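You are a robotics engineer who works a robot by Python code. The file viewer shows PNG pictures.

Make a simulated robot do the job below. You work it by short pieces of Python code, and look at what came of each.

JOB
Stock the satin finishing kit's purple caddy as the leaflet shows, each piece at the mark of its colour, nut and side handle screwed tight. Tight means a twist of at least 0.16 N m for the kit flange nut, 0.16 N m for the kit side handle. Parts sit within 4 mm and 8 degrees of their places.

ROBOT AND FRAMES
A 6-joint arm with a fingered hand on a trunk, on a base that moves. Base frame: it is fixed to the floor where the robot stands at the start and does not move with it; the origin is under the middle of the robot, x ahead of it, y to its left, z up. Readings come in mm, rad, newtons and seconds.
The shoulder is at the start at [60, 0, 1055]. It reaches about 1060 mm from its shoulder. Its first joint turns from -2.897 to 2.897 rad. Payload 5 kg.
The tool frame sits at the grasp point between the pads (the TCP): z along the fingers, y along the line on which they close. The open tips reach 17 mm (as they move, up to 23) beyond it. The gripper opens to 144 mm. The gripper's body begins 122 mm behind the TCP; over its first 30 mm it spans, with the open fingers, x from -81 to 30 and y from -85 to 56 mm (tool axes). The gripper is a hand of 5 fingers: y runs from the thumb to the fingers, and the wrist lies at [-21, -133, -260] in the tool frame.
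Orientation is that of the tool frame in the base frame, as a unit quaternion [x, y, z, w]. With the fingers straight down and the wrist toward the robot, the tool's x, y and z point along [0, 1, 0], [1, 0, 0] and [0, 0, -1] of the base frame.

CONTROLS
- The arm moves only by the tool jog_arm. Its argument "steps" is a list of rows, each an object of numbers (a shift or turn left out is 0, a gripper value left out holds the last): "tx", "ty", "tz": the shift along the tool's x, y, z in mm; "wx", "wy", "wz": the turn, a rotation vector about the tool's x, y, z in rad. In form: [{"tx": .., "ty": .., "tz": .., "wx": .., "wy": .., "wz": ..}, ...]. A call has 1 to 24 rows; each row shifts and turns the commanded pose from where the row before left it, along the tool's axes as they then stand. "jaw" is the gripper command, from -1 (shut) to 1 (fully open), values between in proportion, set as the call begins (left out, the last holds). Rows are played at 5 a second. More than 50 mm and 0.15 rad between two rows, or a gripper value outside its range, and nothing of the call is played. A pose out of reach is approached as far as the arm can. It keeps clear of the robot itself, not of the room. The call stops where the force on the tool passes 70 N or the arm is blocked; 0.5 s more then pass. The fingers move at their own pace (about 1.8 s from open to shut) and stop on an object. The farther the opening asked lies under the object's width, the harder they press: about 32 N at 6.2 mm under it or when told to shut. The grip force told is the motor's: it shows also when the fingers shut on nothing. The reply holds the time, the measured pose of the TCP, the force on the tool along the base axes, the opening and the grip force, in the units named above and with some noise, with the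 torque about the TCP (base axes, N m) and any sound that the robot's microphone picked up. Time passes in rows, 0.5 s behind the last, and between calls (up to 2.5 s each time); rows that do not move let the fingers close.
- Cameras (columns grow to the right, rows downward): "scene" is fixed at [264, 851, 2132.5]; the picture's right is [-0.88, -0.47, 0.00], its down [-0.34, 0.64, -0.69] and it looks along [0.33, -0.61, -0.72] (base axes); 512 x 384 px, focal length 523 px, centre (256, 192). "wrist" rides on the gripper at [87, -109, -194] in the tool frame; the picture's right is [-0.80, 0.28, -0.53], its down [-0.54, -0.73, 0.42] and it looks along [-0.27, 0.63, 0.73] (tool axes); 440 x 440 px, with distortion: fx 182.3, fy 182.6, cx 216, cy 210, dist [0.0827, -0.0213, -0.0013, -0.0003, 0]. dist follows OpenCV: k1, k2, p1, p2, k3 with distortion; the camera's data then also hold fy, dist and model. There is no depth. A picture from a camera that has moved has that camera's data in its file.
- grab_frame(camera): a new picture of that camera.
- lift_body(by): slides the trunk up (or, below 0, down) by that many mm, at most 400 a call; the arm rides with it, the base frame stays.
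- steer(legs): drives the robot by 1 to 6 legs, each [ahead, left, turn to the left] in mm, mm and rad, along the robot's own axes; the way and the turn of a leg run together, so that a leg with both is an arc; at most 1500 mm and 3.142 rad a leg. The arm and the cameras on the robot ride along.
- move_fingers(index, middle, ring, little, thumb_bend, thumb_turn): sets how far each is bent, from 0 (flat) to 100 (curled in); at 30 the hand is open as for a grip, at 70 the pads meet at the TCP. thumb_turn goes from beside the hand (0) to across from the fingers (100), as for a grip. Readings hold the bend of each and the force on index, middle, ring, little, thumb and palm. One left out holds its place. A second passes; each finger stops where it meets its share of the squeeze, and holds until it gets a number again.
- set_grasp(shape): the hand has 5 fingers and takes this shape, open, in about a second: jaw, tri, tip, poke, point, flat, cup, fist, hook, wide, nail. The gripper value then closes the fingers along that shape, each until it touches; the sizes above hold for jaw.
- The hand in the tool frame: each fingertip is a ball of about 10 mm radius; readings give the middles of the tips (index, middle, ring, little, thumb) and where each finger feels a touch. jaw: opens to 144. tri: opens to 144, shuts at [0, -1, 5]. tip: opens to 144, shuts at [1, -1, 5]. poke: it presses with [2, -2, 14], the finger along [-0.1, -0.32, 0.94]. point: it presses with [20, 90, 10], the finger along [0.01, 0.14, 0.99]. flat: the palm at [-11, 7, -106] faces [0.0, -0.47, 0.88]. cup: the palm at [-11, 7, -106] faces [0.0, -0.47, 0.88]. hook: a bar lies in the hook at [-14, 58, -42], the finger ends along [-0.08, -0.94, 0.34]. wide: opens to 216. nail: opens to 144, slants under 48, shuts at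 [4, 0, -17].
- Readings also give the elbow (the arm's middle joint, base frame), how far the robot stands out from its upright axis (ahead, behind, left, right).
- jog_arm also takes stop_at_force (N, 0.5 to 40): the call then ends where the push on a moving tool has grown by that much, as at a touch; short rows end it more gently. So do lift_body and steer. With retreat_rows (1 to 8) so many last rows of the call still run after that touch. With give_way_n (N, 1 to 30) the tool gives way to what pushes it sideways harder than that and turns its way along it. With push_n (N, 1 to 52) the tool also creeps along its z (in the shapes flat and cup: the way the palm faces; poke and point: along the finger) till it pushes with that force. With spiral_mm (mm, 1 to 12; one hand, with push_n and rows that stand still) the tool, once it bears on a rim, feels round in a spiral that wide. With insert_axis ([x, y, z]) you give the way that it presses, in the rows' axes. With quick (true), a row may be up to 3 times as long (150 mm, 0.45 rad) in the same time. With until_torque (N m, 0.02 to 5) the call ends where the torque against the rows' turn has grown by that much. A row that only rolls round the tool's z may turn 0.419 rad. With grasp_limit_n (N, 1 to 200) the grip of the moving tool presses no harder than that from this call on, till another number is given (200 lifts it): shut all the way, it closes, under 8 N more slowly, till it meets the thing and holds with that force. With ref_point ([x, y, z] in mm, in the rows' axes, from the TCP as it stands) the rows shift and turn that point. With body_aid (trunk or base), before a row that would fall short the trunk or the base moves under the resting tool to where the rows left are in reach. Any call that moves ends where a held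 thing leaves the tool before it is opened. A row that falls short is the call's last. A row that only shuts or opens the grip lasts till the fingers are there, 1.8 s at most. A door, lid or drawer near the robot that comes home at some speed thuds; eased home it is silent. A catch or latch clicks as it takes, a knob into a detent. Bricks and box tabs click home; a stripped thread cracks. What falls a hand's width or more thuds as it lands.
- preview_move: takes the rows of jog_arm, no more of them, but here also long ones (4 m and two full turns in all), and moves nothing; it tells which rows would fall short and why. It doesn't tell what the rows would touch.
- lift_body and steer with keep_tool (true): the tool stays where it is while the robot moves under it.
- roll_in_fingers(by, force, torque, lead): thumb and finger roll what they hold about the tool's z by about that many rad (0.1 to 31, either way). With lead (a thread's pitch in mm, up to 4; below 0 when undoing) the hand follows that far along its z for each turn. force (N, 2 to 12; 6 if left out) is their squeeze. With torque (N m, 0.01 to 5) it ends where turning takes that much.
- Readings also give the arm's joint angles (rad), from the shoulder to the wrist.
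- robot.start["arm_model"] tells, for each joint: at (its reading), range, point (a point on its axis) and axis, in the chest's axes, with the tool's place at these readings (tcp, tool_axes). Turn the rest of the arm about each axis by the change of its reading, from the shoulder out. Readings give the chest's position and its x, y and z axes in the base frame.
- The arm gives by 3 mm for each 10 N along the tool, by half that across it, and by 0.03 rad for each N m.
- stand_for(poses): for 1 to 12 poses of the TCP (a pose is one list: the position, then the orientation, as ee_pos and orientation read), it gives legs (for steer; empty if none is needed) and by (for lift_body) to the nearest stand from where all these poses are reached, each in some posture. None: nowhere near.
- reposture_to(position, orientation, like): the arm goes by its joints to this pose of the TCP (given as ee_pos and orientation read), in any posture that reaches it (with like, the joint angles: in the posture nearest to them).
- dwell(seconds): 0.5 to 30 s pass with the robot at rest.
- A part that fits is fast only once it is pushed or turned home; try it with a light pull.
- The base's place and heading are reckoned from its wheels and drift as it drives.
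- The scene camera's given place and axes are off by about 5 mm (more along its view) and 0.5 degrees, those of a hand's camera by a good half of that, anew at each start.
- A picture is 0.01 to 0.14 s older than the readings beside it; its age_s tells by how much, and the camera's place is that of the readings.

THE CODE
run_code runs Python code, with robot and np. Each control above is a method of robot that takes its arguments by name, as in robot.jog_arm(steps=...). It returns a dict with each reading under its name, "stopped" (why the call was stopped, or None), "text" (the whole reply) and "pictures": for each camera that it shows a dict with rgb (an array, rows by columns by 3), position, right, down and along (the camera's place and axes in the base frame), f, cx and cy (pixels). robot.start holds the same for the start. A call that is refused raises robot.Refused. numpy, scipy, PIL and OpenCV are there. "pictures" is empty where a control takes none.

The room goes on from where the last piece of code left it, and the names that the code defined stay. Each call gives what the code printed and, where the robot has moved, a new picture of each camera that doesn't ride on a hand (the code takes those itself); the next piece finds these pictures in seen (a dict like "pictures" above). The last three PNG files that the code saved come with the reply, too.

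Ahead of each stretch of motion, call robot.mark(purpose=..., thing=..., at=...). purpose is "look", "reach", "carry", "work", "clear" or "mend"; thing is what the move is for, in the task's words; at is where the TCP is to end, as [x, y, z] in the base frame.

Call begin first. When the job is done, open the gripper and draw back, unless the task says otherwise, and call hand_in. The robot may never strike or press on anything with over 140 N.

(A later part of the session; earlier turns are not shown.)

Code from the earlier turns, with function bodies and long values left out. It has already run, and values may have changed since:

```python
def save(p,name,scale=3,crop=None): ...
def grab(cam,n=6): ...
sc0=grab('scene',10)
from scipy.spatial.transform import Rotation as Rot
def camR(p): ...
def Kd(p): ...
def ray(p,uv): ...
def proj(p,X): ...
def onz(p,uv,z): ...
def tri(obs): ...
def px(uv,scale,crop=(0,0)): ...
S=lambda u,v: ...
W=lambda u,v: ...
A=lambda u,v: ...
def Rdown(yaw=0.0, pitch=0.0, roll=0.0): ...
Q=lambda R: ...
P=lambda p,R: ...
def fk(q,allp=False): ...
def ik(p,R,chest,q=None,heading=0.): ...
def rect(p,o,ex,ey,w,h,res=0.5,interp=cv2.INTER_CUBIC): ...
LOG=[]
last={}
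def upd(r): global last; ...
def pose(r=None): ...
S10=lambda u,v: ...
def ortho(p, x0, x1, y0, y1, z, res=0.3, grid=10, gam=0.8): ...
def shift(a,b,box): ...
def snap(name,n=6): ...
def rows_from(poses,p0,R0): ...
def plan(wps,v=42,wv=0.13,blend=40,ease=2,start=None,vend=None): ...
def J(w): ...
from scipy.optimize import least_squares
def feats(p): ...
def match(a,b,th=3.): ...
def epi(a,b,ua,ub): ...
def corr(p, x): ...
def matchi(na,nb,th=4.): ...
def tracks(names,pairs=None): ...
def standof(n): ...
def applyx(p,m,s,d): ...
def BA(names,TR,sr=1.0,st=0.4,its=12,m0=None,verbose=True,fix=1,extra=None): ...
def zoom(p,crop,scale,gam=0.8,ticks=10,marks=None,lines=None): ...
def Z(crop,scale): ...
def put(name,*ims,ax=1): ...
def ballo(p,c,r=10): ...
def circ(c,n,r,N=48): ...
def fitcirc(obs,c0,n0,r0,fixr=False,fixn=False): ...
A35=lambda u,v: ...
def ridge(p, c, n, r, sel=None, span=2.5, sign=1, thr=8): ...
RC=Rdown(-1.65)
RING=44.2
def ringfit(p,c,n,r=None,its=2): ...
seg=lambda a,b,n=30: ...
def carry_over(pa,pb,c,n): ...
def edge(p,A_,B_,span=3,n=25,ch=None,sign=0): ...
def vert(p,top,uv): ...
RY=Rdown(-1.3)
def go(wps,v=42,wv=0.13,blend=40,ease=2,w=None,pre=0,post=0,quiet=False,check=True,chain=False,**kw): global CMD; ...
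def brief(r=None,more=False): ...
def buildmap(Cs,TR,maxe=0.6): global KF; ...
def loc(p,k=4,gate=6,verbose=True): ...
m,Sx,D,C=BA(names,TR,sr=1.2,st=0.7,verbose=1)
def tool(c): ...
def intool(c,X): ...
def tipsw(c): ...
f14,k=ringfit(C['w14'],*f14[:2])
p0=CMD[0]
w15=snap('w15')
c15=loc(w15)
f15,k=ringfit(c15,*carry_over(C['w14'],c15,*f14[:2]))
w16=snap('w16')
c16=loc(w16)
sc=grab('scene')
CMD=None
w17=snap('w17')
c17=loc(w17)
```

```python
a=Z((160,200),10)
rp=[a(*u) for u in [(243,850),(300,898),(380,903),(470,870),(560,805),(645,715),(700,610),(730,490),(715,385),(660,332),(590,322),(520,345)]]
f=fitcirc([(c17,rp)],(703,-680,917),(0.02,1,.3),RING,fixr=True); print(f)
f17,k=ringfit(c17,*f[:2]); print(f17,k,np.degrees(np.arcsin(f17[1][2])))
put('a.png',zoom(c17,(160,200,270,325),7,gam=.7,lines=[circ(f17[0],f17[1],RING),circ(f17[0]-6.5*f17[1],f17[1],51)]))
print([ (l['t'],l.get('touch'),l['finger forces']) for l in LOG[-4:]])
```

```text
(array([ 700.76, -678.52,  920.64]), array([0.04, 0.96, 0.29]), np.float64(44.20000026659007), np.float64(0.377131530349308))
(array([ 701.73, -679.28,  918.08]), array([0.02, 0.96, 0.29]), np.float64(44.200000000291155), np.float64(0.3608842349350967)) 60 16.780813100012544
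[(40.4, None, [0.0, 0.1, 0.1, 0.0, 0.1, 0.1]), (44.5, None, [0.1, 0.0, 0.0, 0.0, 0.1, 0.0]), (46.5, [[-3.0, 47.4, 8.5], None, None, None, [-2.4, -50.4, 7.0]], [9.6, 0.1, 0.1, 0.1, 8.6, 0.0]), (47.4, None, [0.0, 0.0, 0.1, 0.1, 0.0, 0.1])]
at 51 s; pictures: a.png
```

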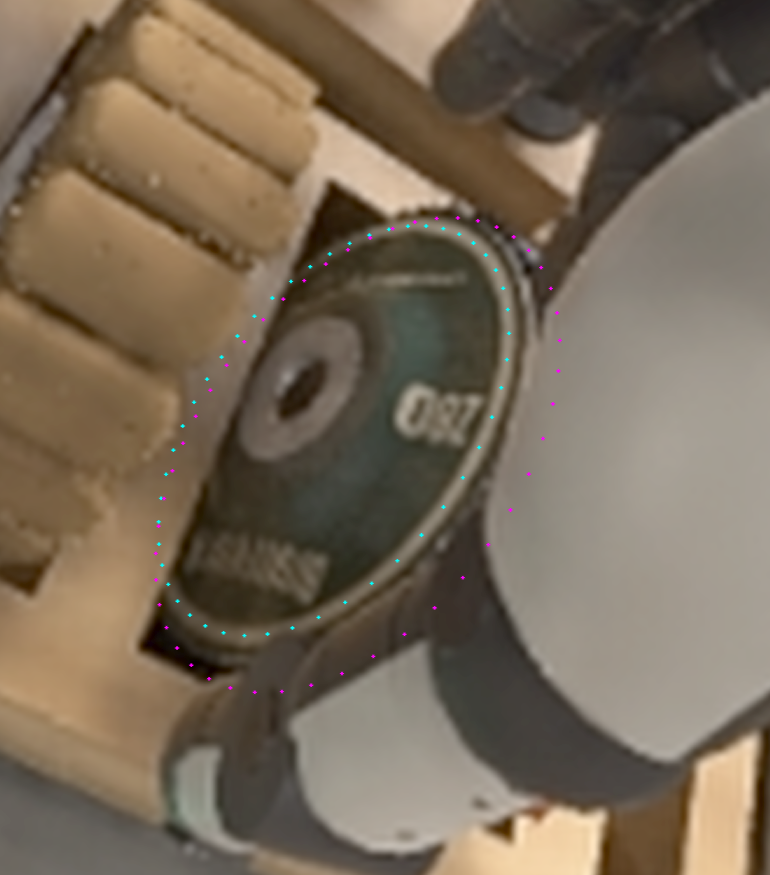

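```python
def rel(c,target,R=None):
    # target in the map frame -> target in the frame of my commands
    global CMD
    if CMD is None: CMD=pose()
    pt,Rt=tool(c)
    p=CMD[0]+(np.array(target,float)-pt)
    if R is None: return (p,CMD[1])
    return (p,R@Rt.T@CMD[1])
def crest(f,z,off=6.8):
    c,n=f[0]-off*f[1],f[1]
    return np.array([c[0],c[1]-n[2]*(z-c[2])/n[1],z])
g=crest(f17,929)+[0.8,0,6]; print(g)
robot.mark(purpose='mend',thing='blue disc',at=g.tolist())
r=go([rel(c17,g,RY)],v=10,ease=1,chain=True,w=114)
w18=snap('w18'); c18=loc(w18); print(tool(c18)[0],tipsw(c18))
f18,k=ringfit(c18,*f17[:2]); print(f18,k,crest(f18,929))
put('a.png',zoom(c18,(160,200,270,325),7,gam=.7,lines=[circ(f18[0],f18[1],RING),circ(f18[0]-6.8*f18[1],f18[1],51.5)]))
```

```text
[ 702.4  -689.67  935.  ]
t 51.9 p [ 702.2 -691.4  935.1] yaw -1.6 z [-0.2 -0.2] F [-0.3, -0.4, 0.2] M [0.02, 0.03, -0.02] w 113.5 gf 0.1 ff [0.0, 0.0, 0.0, 0.0, 0.0, 0.1] STOP: 
loc n 339 inl 267 med 0.18 shift [ 0.4   0.06 -2.03] rot [-0.4   1.53  0.83]
[ 702.57 -690.84  934.37] [[ 768.73 -692.79  928.05]
 [ 636.78 -689.14  930.69]]
(array([ 701.87, -679.62,  917.62]), array([0.02, 0.96, 0.29]), np.float64(44.200000000219354), np.float64(0.21314557535840528)) 62 [ 701.74 -690.16  929.  ]
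at 52 s; pictures: scene, a.png
```

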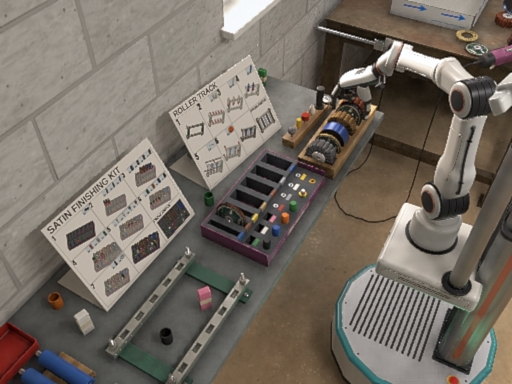

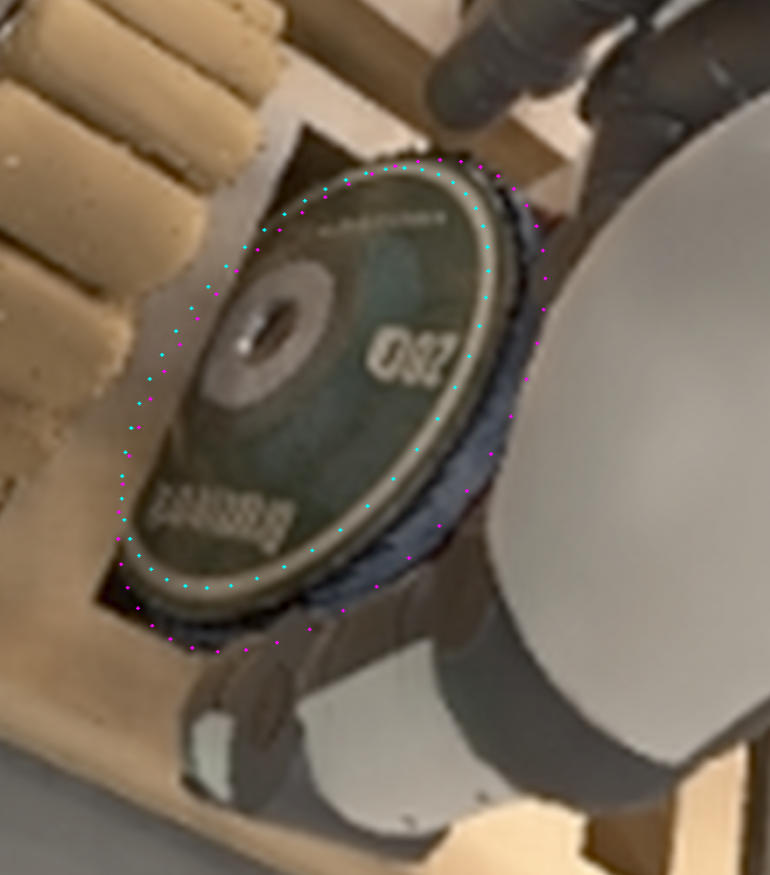

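```python
r=upd(robot.jog_arm(steps=[{'tx':0.}]*4,jaw=-1,grasp_limit_n=9)); brief(more=True)
w19=snap('w19'); c19=loc(w19); print(tool(c19)[0])
f19,k=ringfit(c19,*f18[:2]); print(f19,k,crest(f19,929))
put('a.png',zoom(c19,(160,200,270,325),7,gam=.7,lines=[circ(f19[0],f19[1],RING)]))
```

```text
t 54.4 p [ 702.  -691.2  935.3] yaw -1.6 z [0. 0.] F [-0.7, -0.8, 0.1] M [0.01, 0.09, -0.06] w 92.0 gf 9.1 ff [7.1, 0.1, 0.0, 0.1, 8.3, 0.0] STOP: 
    {'mean force': [-0.43, -0.02, 0.35], 'touch': [[-1.0, 48.1, 8.4], None, None, None, [-1.0, -49.1, 7.0]]}
   tips [[0.6, 55.6, 6.1], [-12.4, -5.2, -82.0], [-36.4, -9.3, -91.2], [-51.7, -8.1, -98.9], [0.1, -56.9, 3.4]] bend [44.0, 100.0, 100.0, 100.0, 45.0, 99.0] q [0.817, -0.017, 0.0, 1.965, 0.379, 0.949, -1.4] base [215.0, -394.9, -0.001] chest [215.3, -394.7, 955.8]
loc n 332 inl 273 med 0.19 shift [0.78 0.08 0.5 ] rot [ 2.58 -1.01  1.87]
[ 702.17 -690.36  934.92]
(array([ 701.93, -679.46,  917.91]), array([0.02, 0.96, 0.29]), np.float64(44.200000000806725), np.float64(0.24267978702052162)) 61 [ 701.8 -689.9  929. ]
at 54 s; pictures: scene, a.png
```

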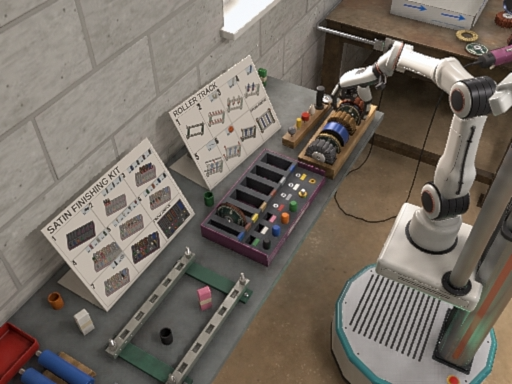

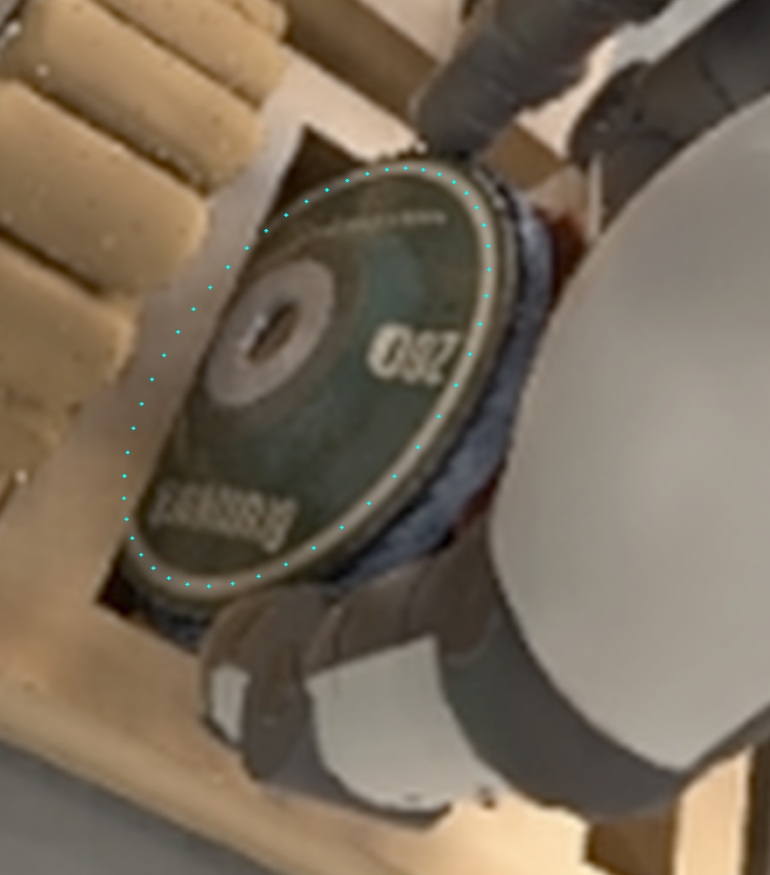

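```python
def about(Pose,piv,rv,shift=(0,0,0)):
    Rr=Rot.from_rotvec(np.radians(rv)).as_matrix(); return (np.array(piv)+Rr@(Pose[0]-piv)+np.array(shift),Rr@Pose[1])
off=CMD[0]-tool(c19)[0]; piv=np.array([701.6,-679.8,896])+off
ax=np.array([1,-0.02,0])
wp=[about(CMD,piv,ax*-17.8*s,(0,0,6*s)) for s in (0.5,1)]
wp.append((wp[-1][0]+[0,0,60],wp[-1][1]))
robot.mark(purpose='mend',thing='blue disc',at=wp[-1][0].round(1).tolist())
r=go(wp,v=14,wv=0.07,blend=3,ease=1,chain=True)
w20=snap('w20'); c20=loc(w20); print(tool(c20)[0])
f20,k=ringfit(c20,*carry_over(c19,c20,*f19[:2])); print(f20,k,intool(c20,f20[0]),intool(c19,f19[0]))
put('a.png',zoom(c20,(160,200,270,325),7,gam=.7,lines=[circ(f20[0],f20[1],RING)]))
```

```text
t 56.9 p [ 702.5 -676.9 1003. ] yaw -1.4 z [ -0.1 -17.2] F [0.5, -0.5, -0.7] M [0.02, 0.03, -0.01] w 91.9 gf 8.8 ff [7.5, 0.0, 0.0, 0.0, 7.6, 0.0] STOP: 
    {'touch': [[-0.5, 48.0, 7.3], None, None, None, [-0.7, -49.3, 7.4]]}
loc n 229 inl 171 med 0.27 shift [-1.4  -2.1   0.59] rot [0.7  0.04 0.06]
[ 701.94 -677.87 1003.1 ]
(array([ 701.81, -672.16,  983.16]), array([ 0.03,  1.  , -0.  ]), np.float64(44.19999999891478), np.float64(0.22891675644559548)) 73 [11.44 -0.4  17.3 ] [10.88 -0.54 17.02]
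at 57 s; pictures: scene, a.png
```

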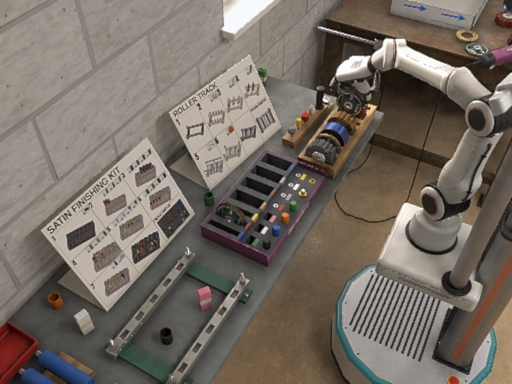

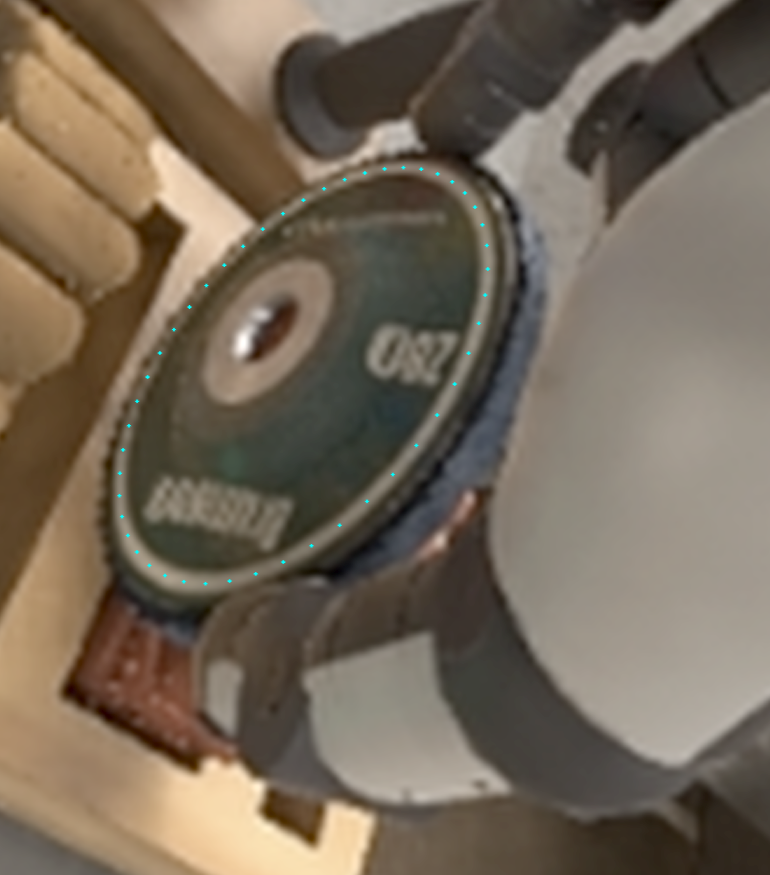

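```python
def place_pose(c,f,cen,nrm):
    # command pose that brings the held circle f (seen in c) to centre cen with normal nrm
    global CMD
    if CMD is None: CMD=pose()
    pt,Rt=tool(c); nrm=np.array(nrm,float);nrm/=np.linalg.norm(nrm)
    v=np.cross(f[1],nrm); Rr=Rot.from_rotvec(v/max(1e-9,np.linalg.norm(v))*np.arcsin(np.linalg.norm(v))).as_matrix()
    return rel(c,np.array(cen)+Rr@(pt-f[0]),Rr@Rt)
NC=(0.029,1,-0.015)
T=place_pose(c20,f20,(842.5,0.9,970),NC); print(T[0])
robot.mark(purpose='carry',thing='blue disc',at=T[0].round(1).tolist())
r=go([(CMD[0]+[0,0,55],CMD[1]),(T[0]+[0,0,66],T[1]),T],v=46,blend=20,chain=True)
w21=snap('w21'); c21=loc(w21); print(tool(c21)[0])
f21,k=ringfit(c21,*carry_over(c20,c21,*f20[:2])); print(f21,k,intool(c21,f21[0]))
print(np.median(edge(c21,(792,8.5,908.5),(803,8.2,908.5),n=6),0),np.median(edge(c21,(885,6,908.5),(894,5.7,908.5),n=6),0))
put('a.png',zoom(c21,(130,170,300,350),6,gam=.7,lines=[circ(f21[0],f21[1],RING),seg((897,5.5,908.5),(788.5,8.6,908.5))]))
```

```text
[843.93  -4.48 989.15]
t 60.5 p [ 814.7 -138.5 1055.2] yaw -1.6 z [ -0.5 -18. ] F [0.4, 0.5, 0.4] M [-0.04, -0.02, 0.02] w 50.2 gf 0.1 ff [0.0, 0.0, 0.0, 0.0, 0.0, 0.1] STOP: stopped in row 16: the held thing left the tool; the commanded pose is now the measured on
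loc n 277 inl 215 med 0.25 shift [ 0.94 -2.07  0.52] rot [ 1.03 -0.56  0.55]
[ 814.83 -139.3  1056.1 ]
(array([ 814.47, -133.32, 1035.24]), array([ 0.03,  1.  , -0.02]), np.float64(44.2), np.float64(1.0077587830892298e-10)) 1 [12.32 -0.54 17.86]
[797.52   8.37 908.5 ] [889.47   5.75 908.5 ]
at 62 s; pictures: scene, a.png
```

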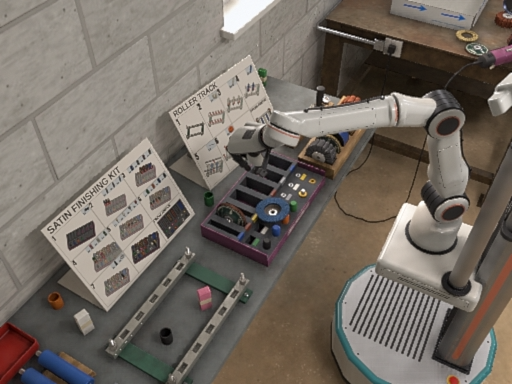

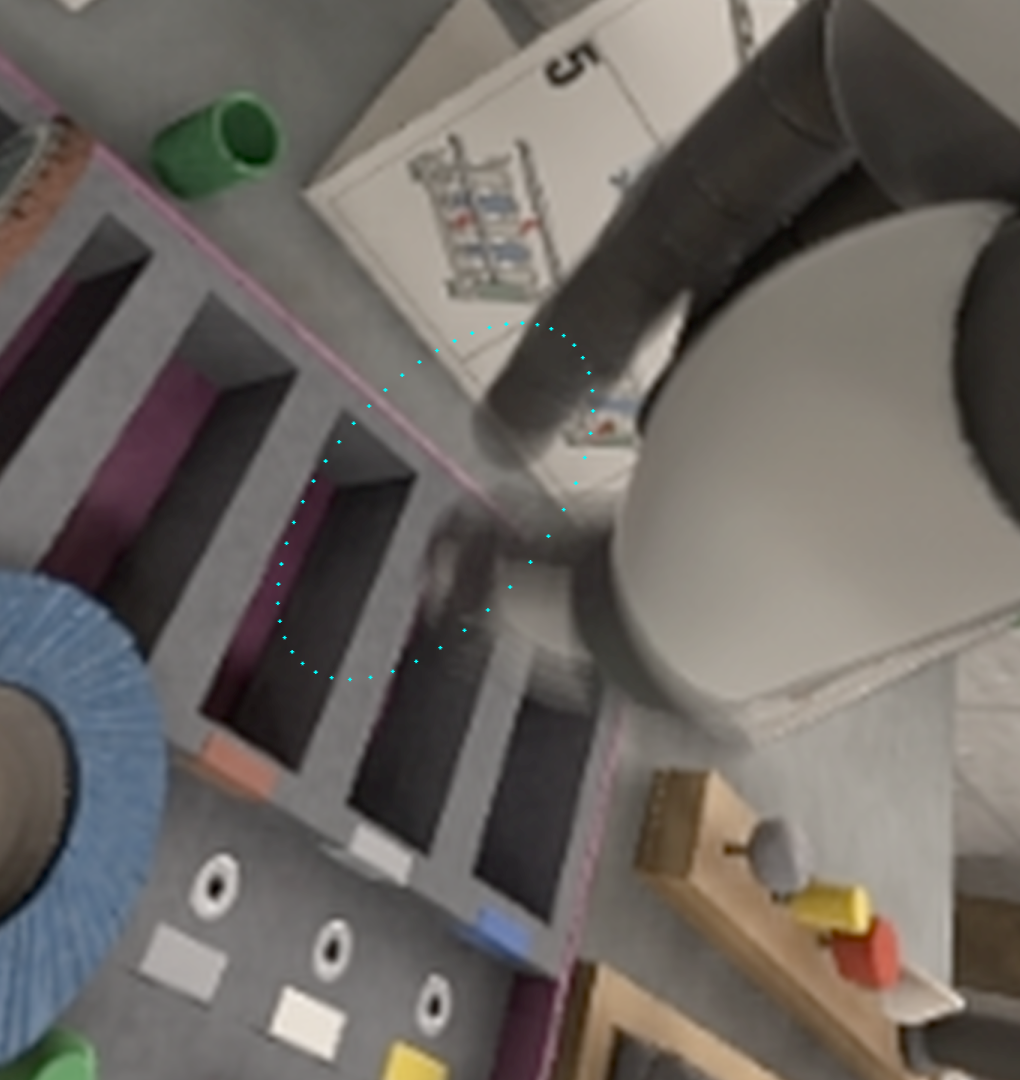

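```python
print(LOG[-1]['text'])
w22=snap('w22'); c22=loc(w22); sc=grab('scene')
save(w22,'a.png',3.3)
put('b.png',zoom(sc,(195,165,330,275),11,gam=.7))
```

```text
t: 60.5
ee_pos: [814.7, -138.5, 1055.2]
orientation: [0.708, 0.688, -0.114, 0.111]
force: [0.4, 0.5, 0.4]
moment: [-0.04, -0.02, 0.02]
grip_width: 50.2
finger_force: 0.1
shape: tip
bend: [55.0, 93.0, 95.0, 96.0, 56.0, 100.0]
finger forces: [0.0, 0.0, 0.0, 0.0, 0.0, 0.1]
fingertips: [[0.4, 35.3, 7.1], [-12.4, -5.1, -68.3], [-35.8, -11.4, -79.5], [-52.8, -10.6, -88.0], [0.5, -37.2, 4.7]]
joint angles: [-0.67, 0.194, 0.0, 1.436, -1.08, 1.443, 0.316]
elbow: [357.8, -330.3, 1295.3]
joints allow a turn about the tool's z of: [1.222, -1.92]
trunk travel left (down, up): [-365.0, 225.0]
robot x, y, heading: [214.9, -395.2, -0.001]
stands out: [669.0, 319.0, 429.0, 319.0]
chest position: [215.3, -394.2, 955.8]
chest axes: [[1.0, -0.0016, -0.0004], [0.0016, 1.0, -0.0005], [0.0004, 0.0005, 1.0]]
stopped in row 16: the held thing left the tool; the commanded pose is now the measured one
loc n 288 inl 223 med 0.24 shift [ 1.05 -2.15  0.73] rot [ 0.89 -1.01  0.14]
at 62 s; pictures: a.png, b.png
```

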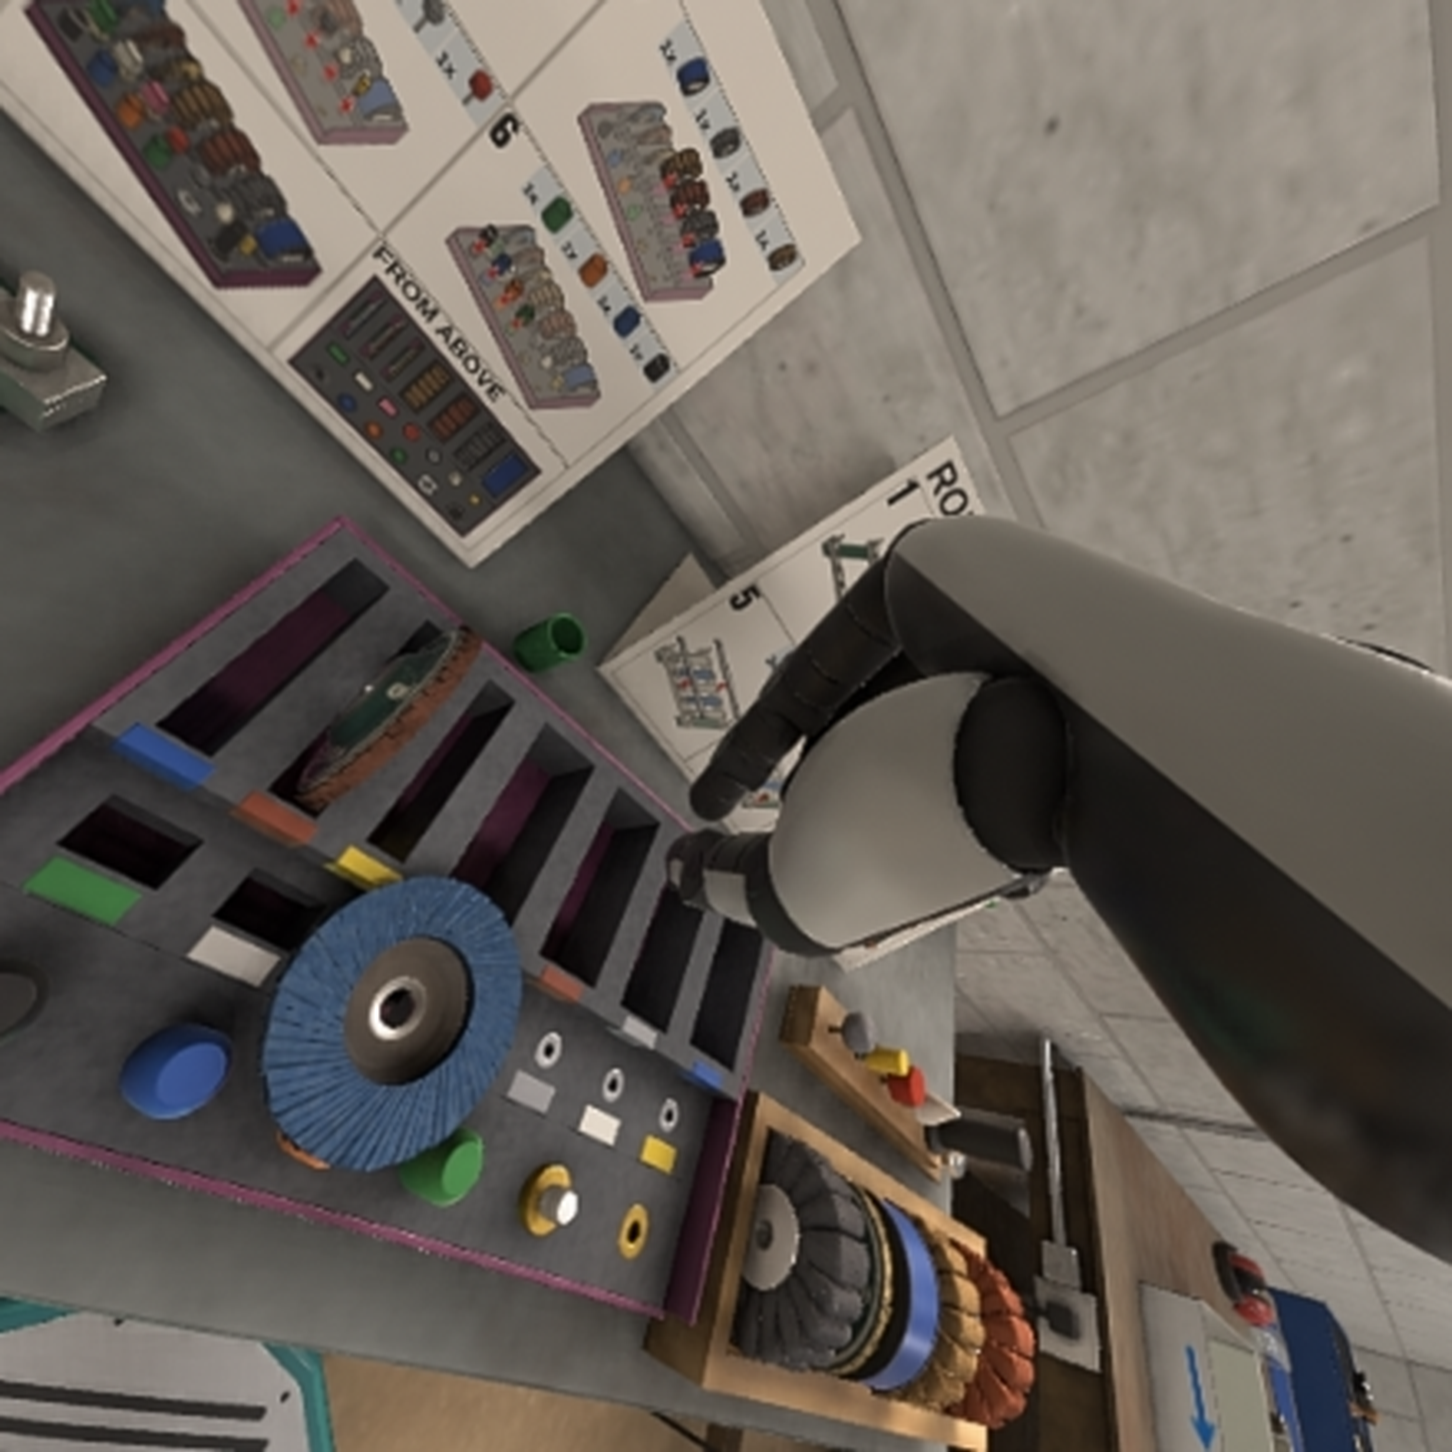

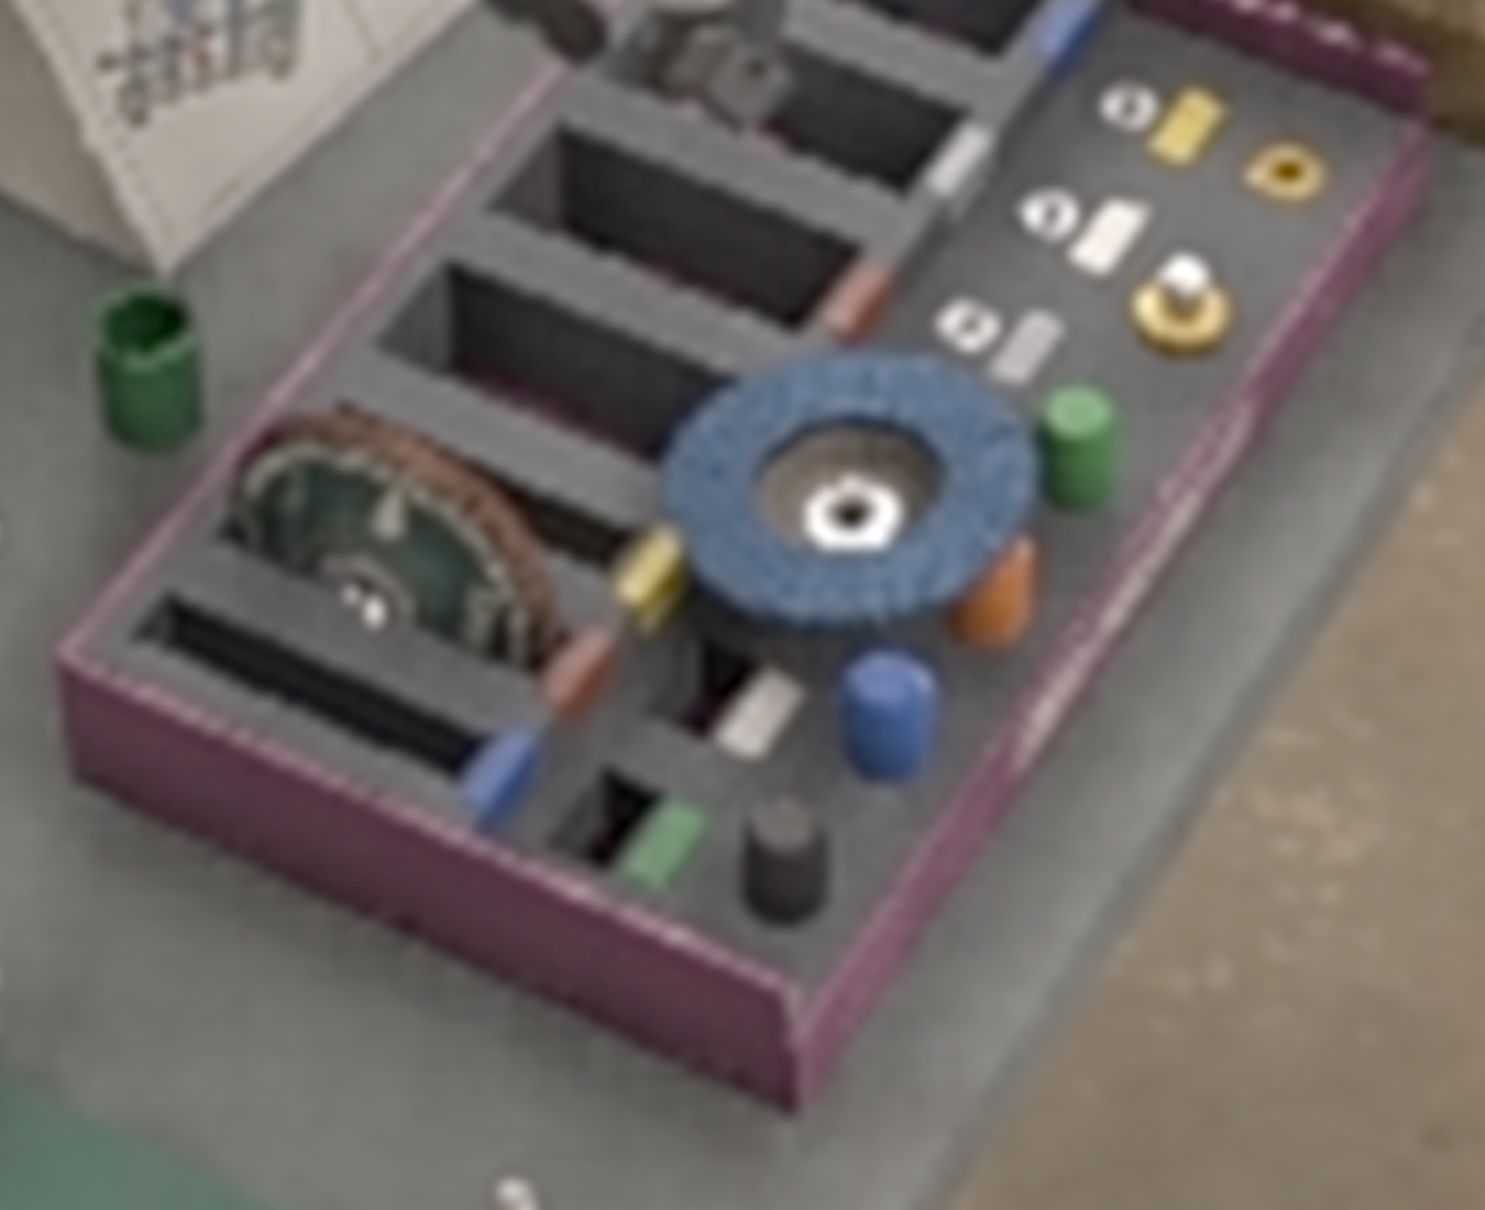

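```python
c7,c8=C['w7'],C['w8']
P3={k:tri([(c7,A35(*u)),(c8,A35(*v))])[0] for k,(u,v) in {'h red':((453,1011),(811,1258)),'h grey':((556,1058),(900,1303)),'h white':((647,1103),(983,1344)),'h yel':((732,1144),(1060,1382)),'BL':((263,527),(601,742)),'leaf':((451,586),(705,748)),'leafT':((724,98),(1062,316)),'rollT':((918,291),(1220,476)),
 'green peg':((412,1165),(842,1478)),'orange peg':((257,1110),(718,1430)),'blue peg':((73,1046),(571,1380))}.items()}
a4=lambda u,v:px((u,v),3.5)
P3['rackFR']=np.array([635.39,-811.98,902.6]);P3['ball']=tri([(C['w4'],a4(251,370)),(c7,A35(1008,1056)),(C['w1'],W(781,712))])[0]
P3['htop']=tri([(C['w4'],a4(684,598)),(c7,A35(1310,1215)),(C['w1'],W(1186,934))])[0]
P3['rollTR']=tri([(C['w1'],W(1273,310)),(C['w2'],W(1398,45)),(C['w0'],px((605,230),2))])[0]
for k in P3: print(k,P3[k])
UV={'h red':S(685,1045),'h grey':S(746,960),'h white':S(806,880),'h yel':S(864,800),'BL':S(88,1205),'leaf':px((1283,670),8,(35,130)),'leafT':px((893,58),8,(35,130)),'rollT':A(505,337),'green peg':S(828,1022),'orange peg':S(762,1117),'blue peg':S(690,1217),'rackFR':S10(1372,513),'ball':S(815,445),'htop':S10(808,330),'rollTR':A(750,165)}
s=least_squares(lambda d:np.r_[np.concatenate([proj(corr(sc0,d),P3[k])-UV[k] for k in UV]),d*0.4/np.array([9,9,9,6,6,10])],np.zeros(6),loss='soft_l1',f_scale=.5)
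SCD=s.x; print(SCD,np.round(s.fun[:-6],1))
def scene(n=8): return corr(grab('scene',n),SCD)
sc=scene()
A33=lambda u,v:px((u,v),3.3); b=Z((195,165),11)
o=[(c22,[A33(*u) for u in [(430,877),(490,900),(521,980),(490,1080),(420,1150),(355,1169),(290,1130),(262,1050),(290,955),(360,895)]]),(sc,[b(*u) for u in [(660,485),(720,385),(850,348),(985,380),(1040,470)]])]
fd=fitcirc(o,(735,-140,920),(0,0,1),52); print(fd)
inner=fitcirc([(c22,[A33(*u) for u in [(425,937),(465,960),(472,1000),(440,1062),(390,1084),(350,1050),(348,1005),(380,955)]]),(sc,[b(*u) for u in [(757,480),(790,432),(860,417),(925,440),(945,480),(910,532),(790,530)]])],(735,-140,922),(0,0,1),27); print(inner)
pt,Rt=tool(c22)
gl=[pt+Rt@np.array([5,y,z]) for y in range(-100,81,20) for z in range(-160,21,20)]
im=zoom(sc,(215,110,305,200),14,gam=.6,marks=gl,lines=[[pt]*2,tipsw(c22)])
put('a.png',im)
```

```text
h red [ 751.69 -177.37  887.33]
h grey [ 750.19 -231.51  887.  ]
h white [ 748.43 -284.72  887.52]
h yel [ 747.18 -338.62  887.34]
BL [910.86  21.09 908.42]
leaf [980.13 -44.27 858.53]
leafT [1128.59  -51.58 1118.88]
rollT [1139.78 -182.79 1118.76]
green peg [ 695.92 -190.46  910.21]
orange peg [ 697.23 -132.53  912.02]
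blue peg [697.95 -74.16 911.62]
rackFR [ 635.39 -811.98  902.6 ]
ball [ 855.51 -511.89  915.77]
htop [ 837.56 -722.69  974.51]
rollTR [1073.08 -597.59 1118.06]
[ 2.8  -3.84  5.13  2.31  0.33 -5.6 ] [ 0.2 -0.4  0.4 -0.2  0.4 -0.3  0.3 -0.1 -0.4 -0.8 -0.7 -0.1 -0.1 -0.   0.2  0.1 -0.   1.  -0.1  0.7  0.2  1.  -0.7 -0.2  0.  -0.3 -0.   0.3  0.   0.2]
(array([ 740.56, -130.18,  920.88]), array([0.13, 0.02, 0.99]), np.float64(52.74665684775548), np.float64(1.1266763208460775))
(array([ 740.16, -131.83,  919.05]), array([ 0.12, -0.04,  0.99]), np.float64(27.149067326553762), np.float64(0.4106879909101546))
at 62 s; pictures: a.png
```

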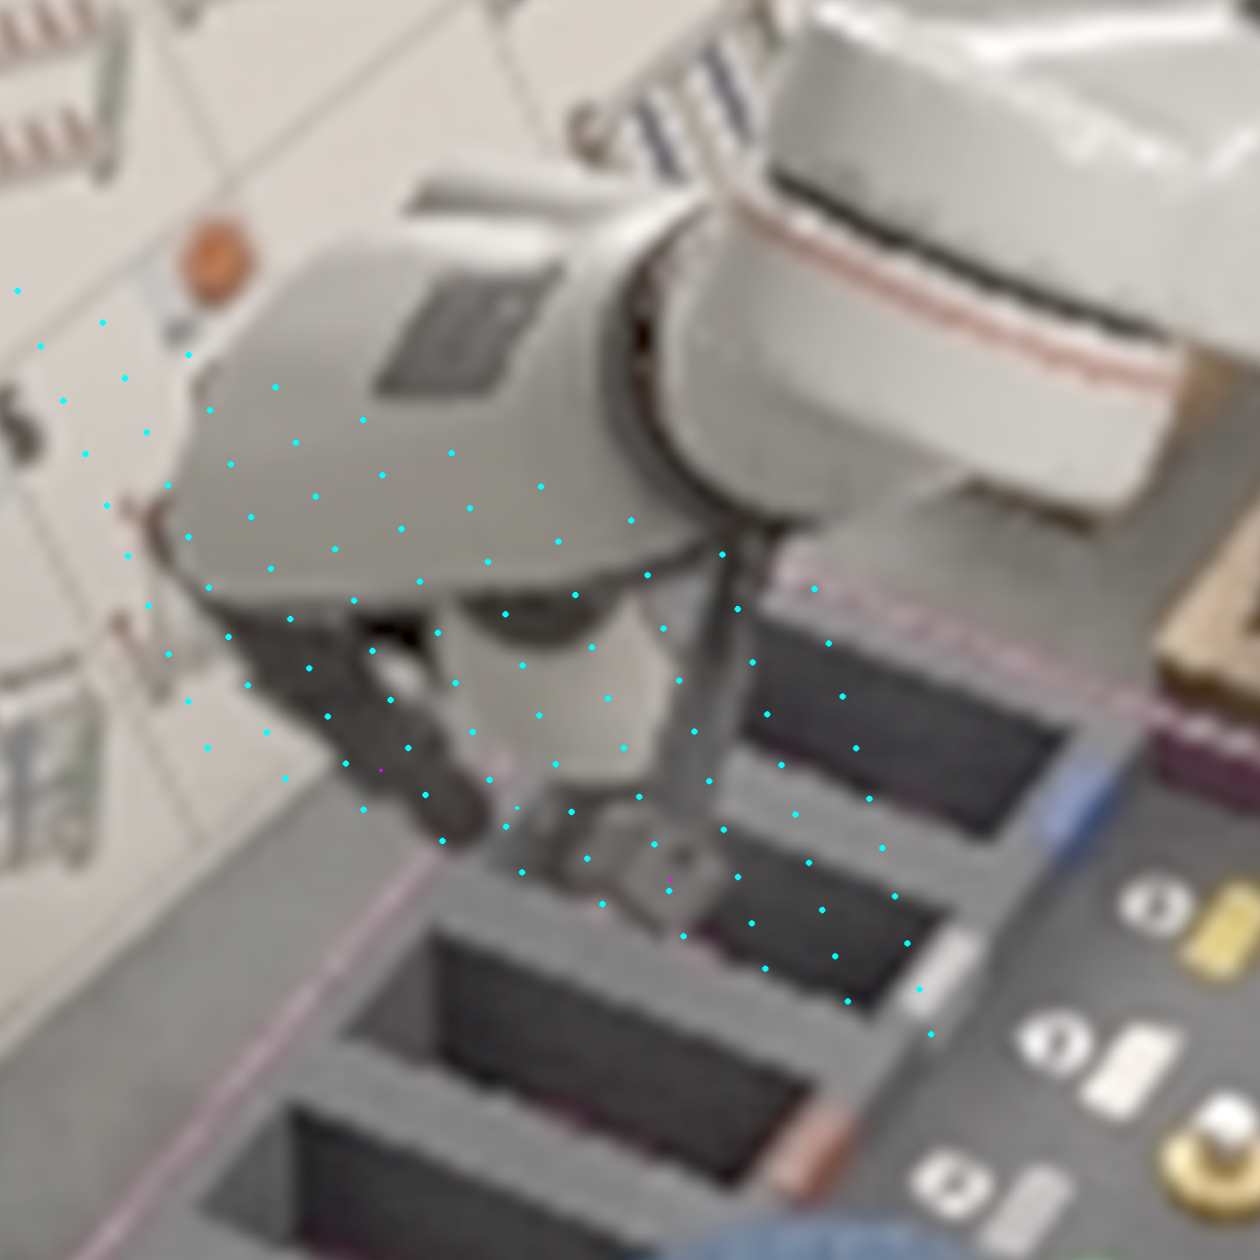

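```python
def Rsup(yaw,beta):
    d=np.array([np.cos(np.radians(yaw)),np.sin(np.radians(yaw)),0]);b=np.radians(beta)
    z=d*np.cos(b)+[0,0,-np.sin(b)];y=-d*np.sin(b)+[0,0,-np.cos(b)]
    return np.c_[np.cross(y,z),y,z]
chest=np.array(last['chest position']); qn=np.array(last['joint angles'])
def iks(p,R,seeds=None,ch=None):
    ch=np.array(last['chest position']) if ch is None else np.array(ch); o=[]
    for s5 in(1,-1):
        for s4 in(-2.5,0,2.5):
            for s6 in(-2.5,0,2.5):
                q,e=ik(p,R,ch,np.array([-.5,0,0,2,s4,s5,s6]))
                if e<.5 and not any(np.abs(q-x).max()<.05 for x in o): o.append(q)
    return o
for yaw in (33,20,0,-30):
    print(yaw,iks((708,-152,925),Rsup(yaw,26)))
for lean in (0,25,45):
    R=Rot.from_euler('y',-lean,degrees=True).as_matrix()@Rdown(88.35)
    print('place',lean,R[:,2],iks(np.array([843,-4,916])-37*R[:,2],R))
print(qn)
print([onz(c8,A35(*u),887.5) for u in [(200,1385),(700,1530)]],[onz(c7,A35(*u),887.5) for u in [(100,1162),(600,1340)]])
print(tri([(c8,A35(196,1383)),(sc0 if 0 else corr(sc0,SCD),S(622,1440))]))
```

```text
33 [array([-0.54, -0.3 ,  0.  ,  2.33, -0.16,  0.74,  2.89])]
20 [array([-0.66, -0.27,  0.  ,  2.3 , -0.43,  0.78, -2.89])]
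0 [array([-0.8 , -0.15,  0.  ,  2.2 , -0.71,  0.94, -2.32])]
-30 [array([-0.87,  0.08,  0.  ,  1.95, -0.89,  1.28, -1.86])]
place 0 [ 0.  0. -1.] [array([-0.41,  0.58,  0.  ,  1.13,  0.22,  1.42, -1.7 ]), array([-0.41,  0.58,  0.  ,  1.13, -2.11, -1.42,  2.25])]
place 25 [ 0.42  0.   -0.91] [array([-0.51,  0.25,  0.  ,  1.66,  0.44,  0.74, -1.77]), array([-0.51,  0.25,  0.  ,  1.66, -2.32, -0.74,  1.75])]
place 45 [ 0.71  0.   -0.71] [array([-0.6 ,  0.09,  0.  ,  1.99,  1.05,  0.22, -2.28]), array([-0.6 ,  0.09,  0.  ,  1.99, -1.98, -0.22,  0.97])]
[-0.67  0.19  0.    1.44 -1.08  1.44  0.32]
[array([674.14,  23.57, 887.5 ]), array([ 670.6 , -149.95,  887.5 ])] [array([ 671.58, -100.29,  887.5 ]), array([ 664.6 , -299.62,  887.5 ])]
(array([677.07,  25.64, 905.95]), [1.2, 0.3])
at 62 s; pictures: none, as the robot has not moved
```

```python
HP=np.array([[0,20,14],[0,-20,14],[0,63,-60],[0,57,-45],[-70,55,-70],[-82,40,-90],[34,56,-100],[34,-60,-140],[0,-75,-80],[-82,-60,-150],[87,-109,-194],[105,-120,-190],[-60,30,-40]])
RS=Rsup(20,26); dS=np.array([np.cos(np.radians(20)),np.sin(np.radians(20)),0])
GP=np.array([712,-155.8,925.])
pre=GP-75*dS+[0,0,35]
qt=[q for q in iks(pre,RS) if q[6]<0 and q[5]>0]; print(pre,qt); qt=qt[0]
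for s in np.linspace(0,1,11):
    p,R=fk(qn+(qt-qn)*s); p=p+chest; H=p+HP@R.T; i=H[:,2].argmin()
    print(round(s,1),p,'lowest',H[i],'max x',H[:,0].max().round())
```

```text
[ 641.52 -181.45  960.  ] [array([-0.73, -0.52,  0.  ,  2.41, -0.48,  0.97, -2.91])]
0.0 [ 813.67 -136.77 1056.72] lowest [ 793.58 -140.68 1043.41] max x 877.0
0.1 [ 785.02 -154.9  1050.6 ] lowest [ 804.34 -156.49 1035.77] max x 857.0
0.2 [ 761.53 -173.23 1045.5 ] lowest [ 779.44 -171.85 1028.96] max x 840.0
0.3 [ 743.09 -189.71 1040.5 ] lowest [ 758.9  -185.97 1022.27] max x 815.0
0.4 [ 728.85 -202.61 1034.74] lowest [ 742.11 -197.28 1014.95] max x 784.0
0.5 [ 717.36 -210.72 1027.55] lowest [ 727.93 -204.62 1006.4 ] max x 750.0
0.6 [ 706.84 -213.44 1018.43] lowest [ 714.86 -207.38  996.19] max x 720.0
0.7 [ 695.46 -210.9  1007.14] lowest [ 643.31 -167.1   981.92] max x 712.0
0.8 [ 681.54 -203.82  993.6 ] lowest [ 619.08 -180.76  964.59] max x 702.0
0.9 [ 663.8  -193.47  977.86] lowest [ 598.15 -193.29  946.81] max x 685.0
1.0 [ 641.52 -181.45  960.  ] lowest [ 580.04 -203.83  928.5 ] max x 662.0
at 62 s; pictures: none, as the robot has not moved
```

```python
RS=Rsup(18,26); dS=np.array([np.cos(np.radians(18)),np.sin(np.radians(18)),0])
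GP=np.array([712,-156.3,925.]); pre=GP-75*dS+[0,0,35]
qt=[q for q in iks(pre,RS) if q[6]<0 and q[5]>0][0]
robot.mark(purpose='mend',thing='blue disc',at=(GP-32*dS).round(1).tolist())
r=upd(robot.reposture_to(position=pre.tolist(),orientation=Q(RS),like=qt.tolist())); brief(more=True); CMD=None
w23=snap('w23'); c23=loc(w23,k=8); print(tool(c23)[0])
sc=scene(); save(w23,'a.png',3); put('b.png',zoom(sc,(215,130,400,275),7,gam=.7))
```

```text
t 68.0 p [ 640.4 -178.9  960.1] yaw -162.2 z [49.  15.9] F [-0.4, -0.4, 0.3] M [0.01, -0.03, 0.0] w 0.0 gf 8.7 ff [0.0, 0.1, 0.0, 0.1, 0.1, 0.0] STOP: 
   tips [[2.2, 7.0, 5.7], [-12.2, -4.6, -70.3], [-35.5, -9.9, -82.2], [-50.6, -10.8, -90.9], [0.0, -11.3, 5.1]] bend [68.0, 95.0, 97.0, 98.0, 70.0, 100.0] q [-0.754, -0.513, 0.0, 2.396, -0.522, 0.983, -2.829] base [215.0, -394.9, -0.001] chest [215.1, -393.3, 956.1]
loc n 25 inl 11 med 0.63 shift [7.89 1.99 4.1 ] rot [-1.23 -0.46 -0.31]
[ 646.22 -174.07  963.07]
at 68 s; pictures: scene, a.png, b.png
```

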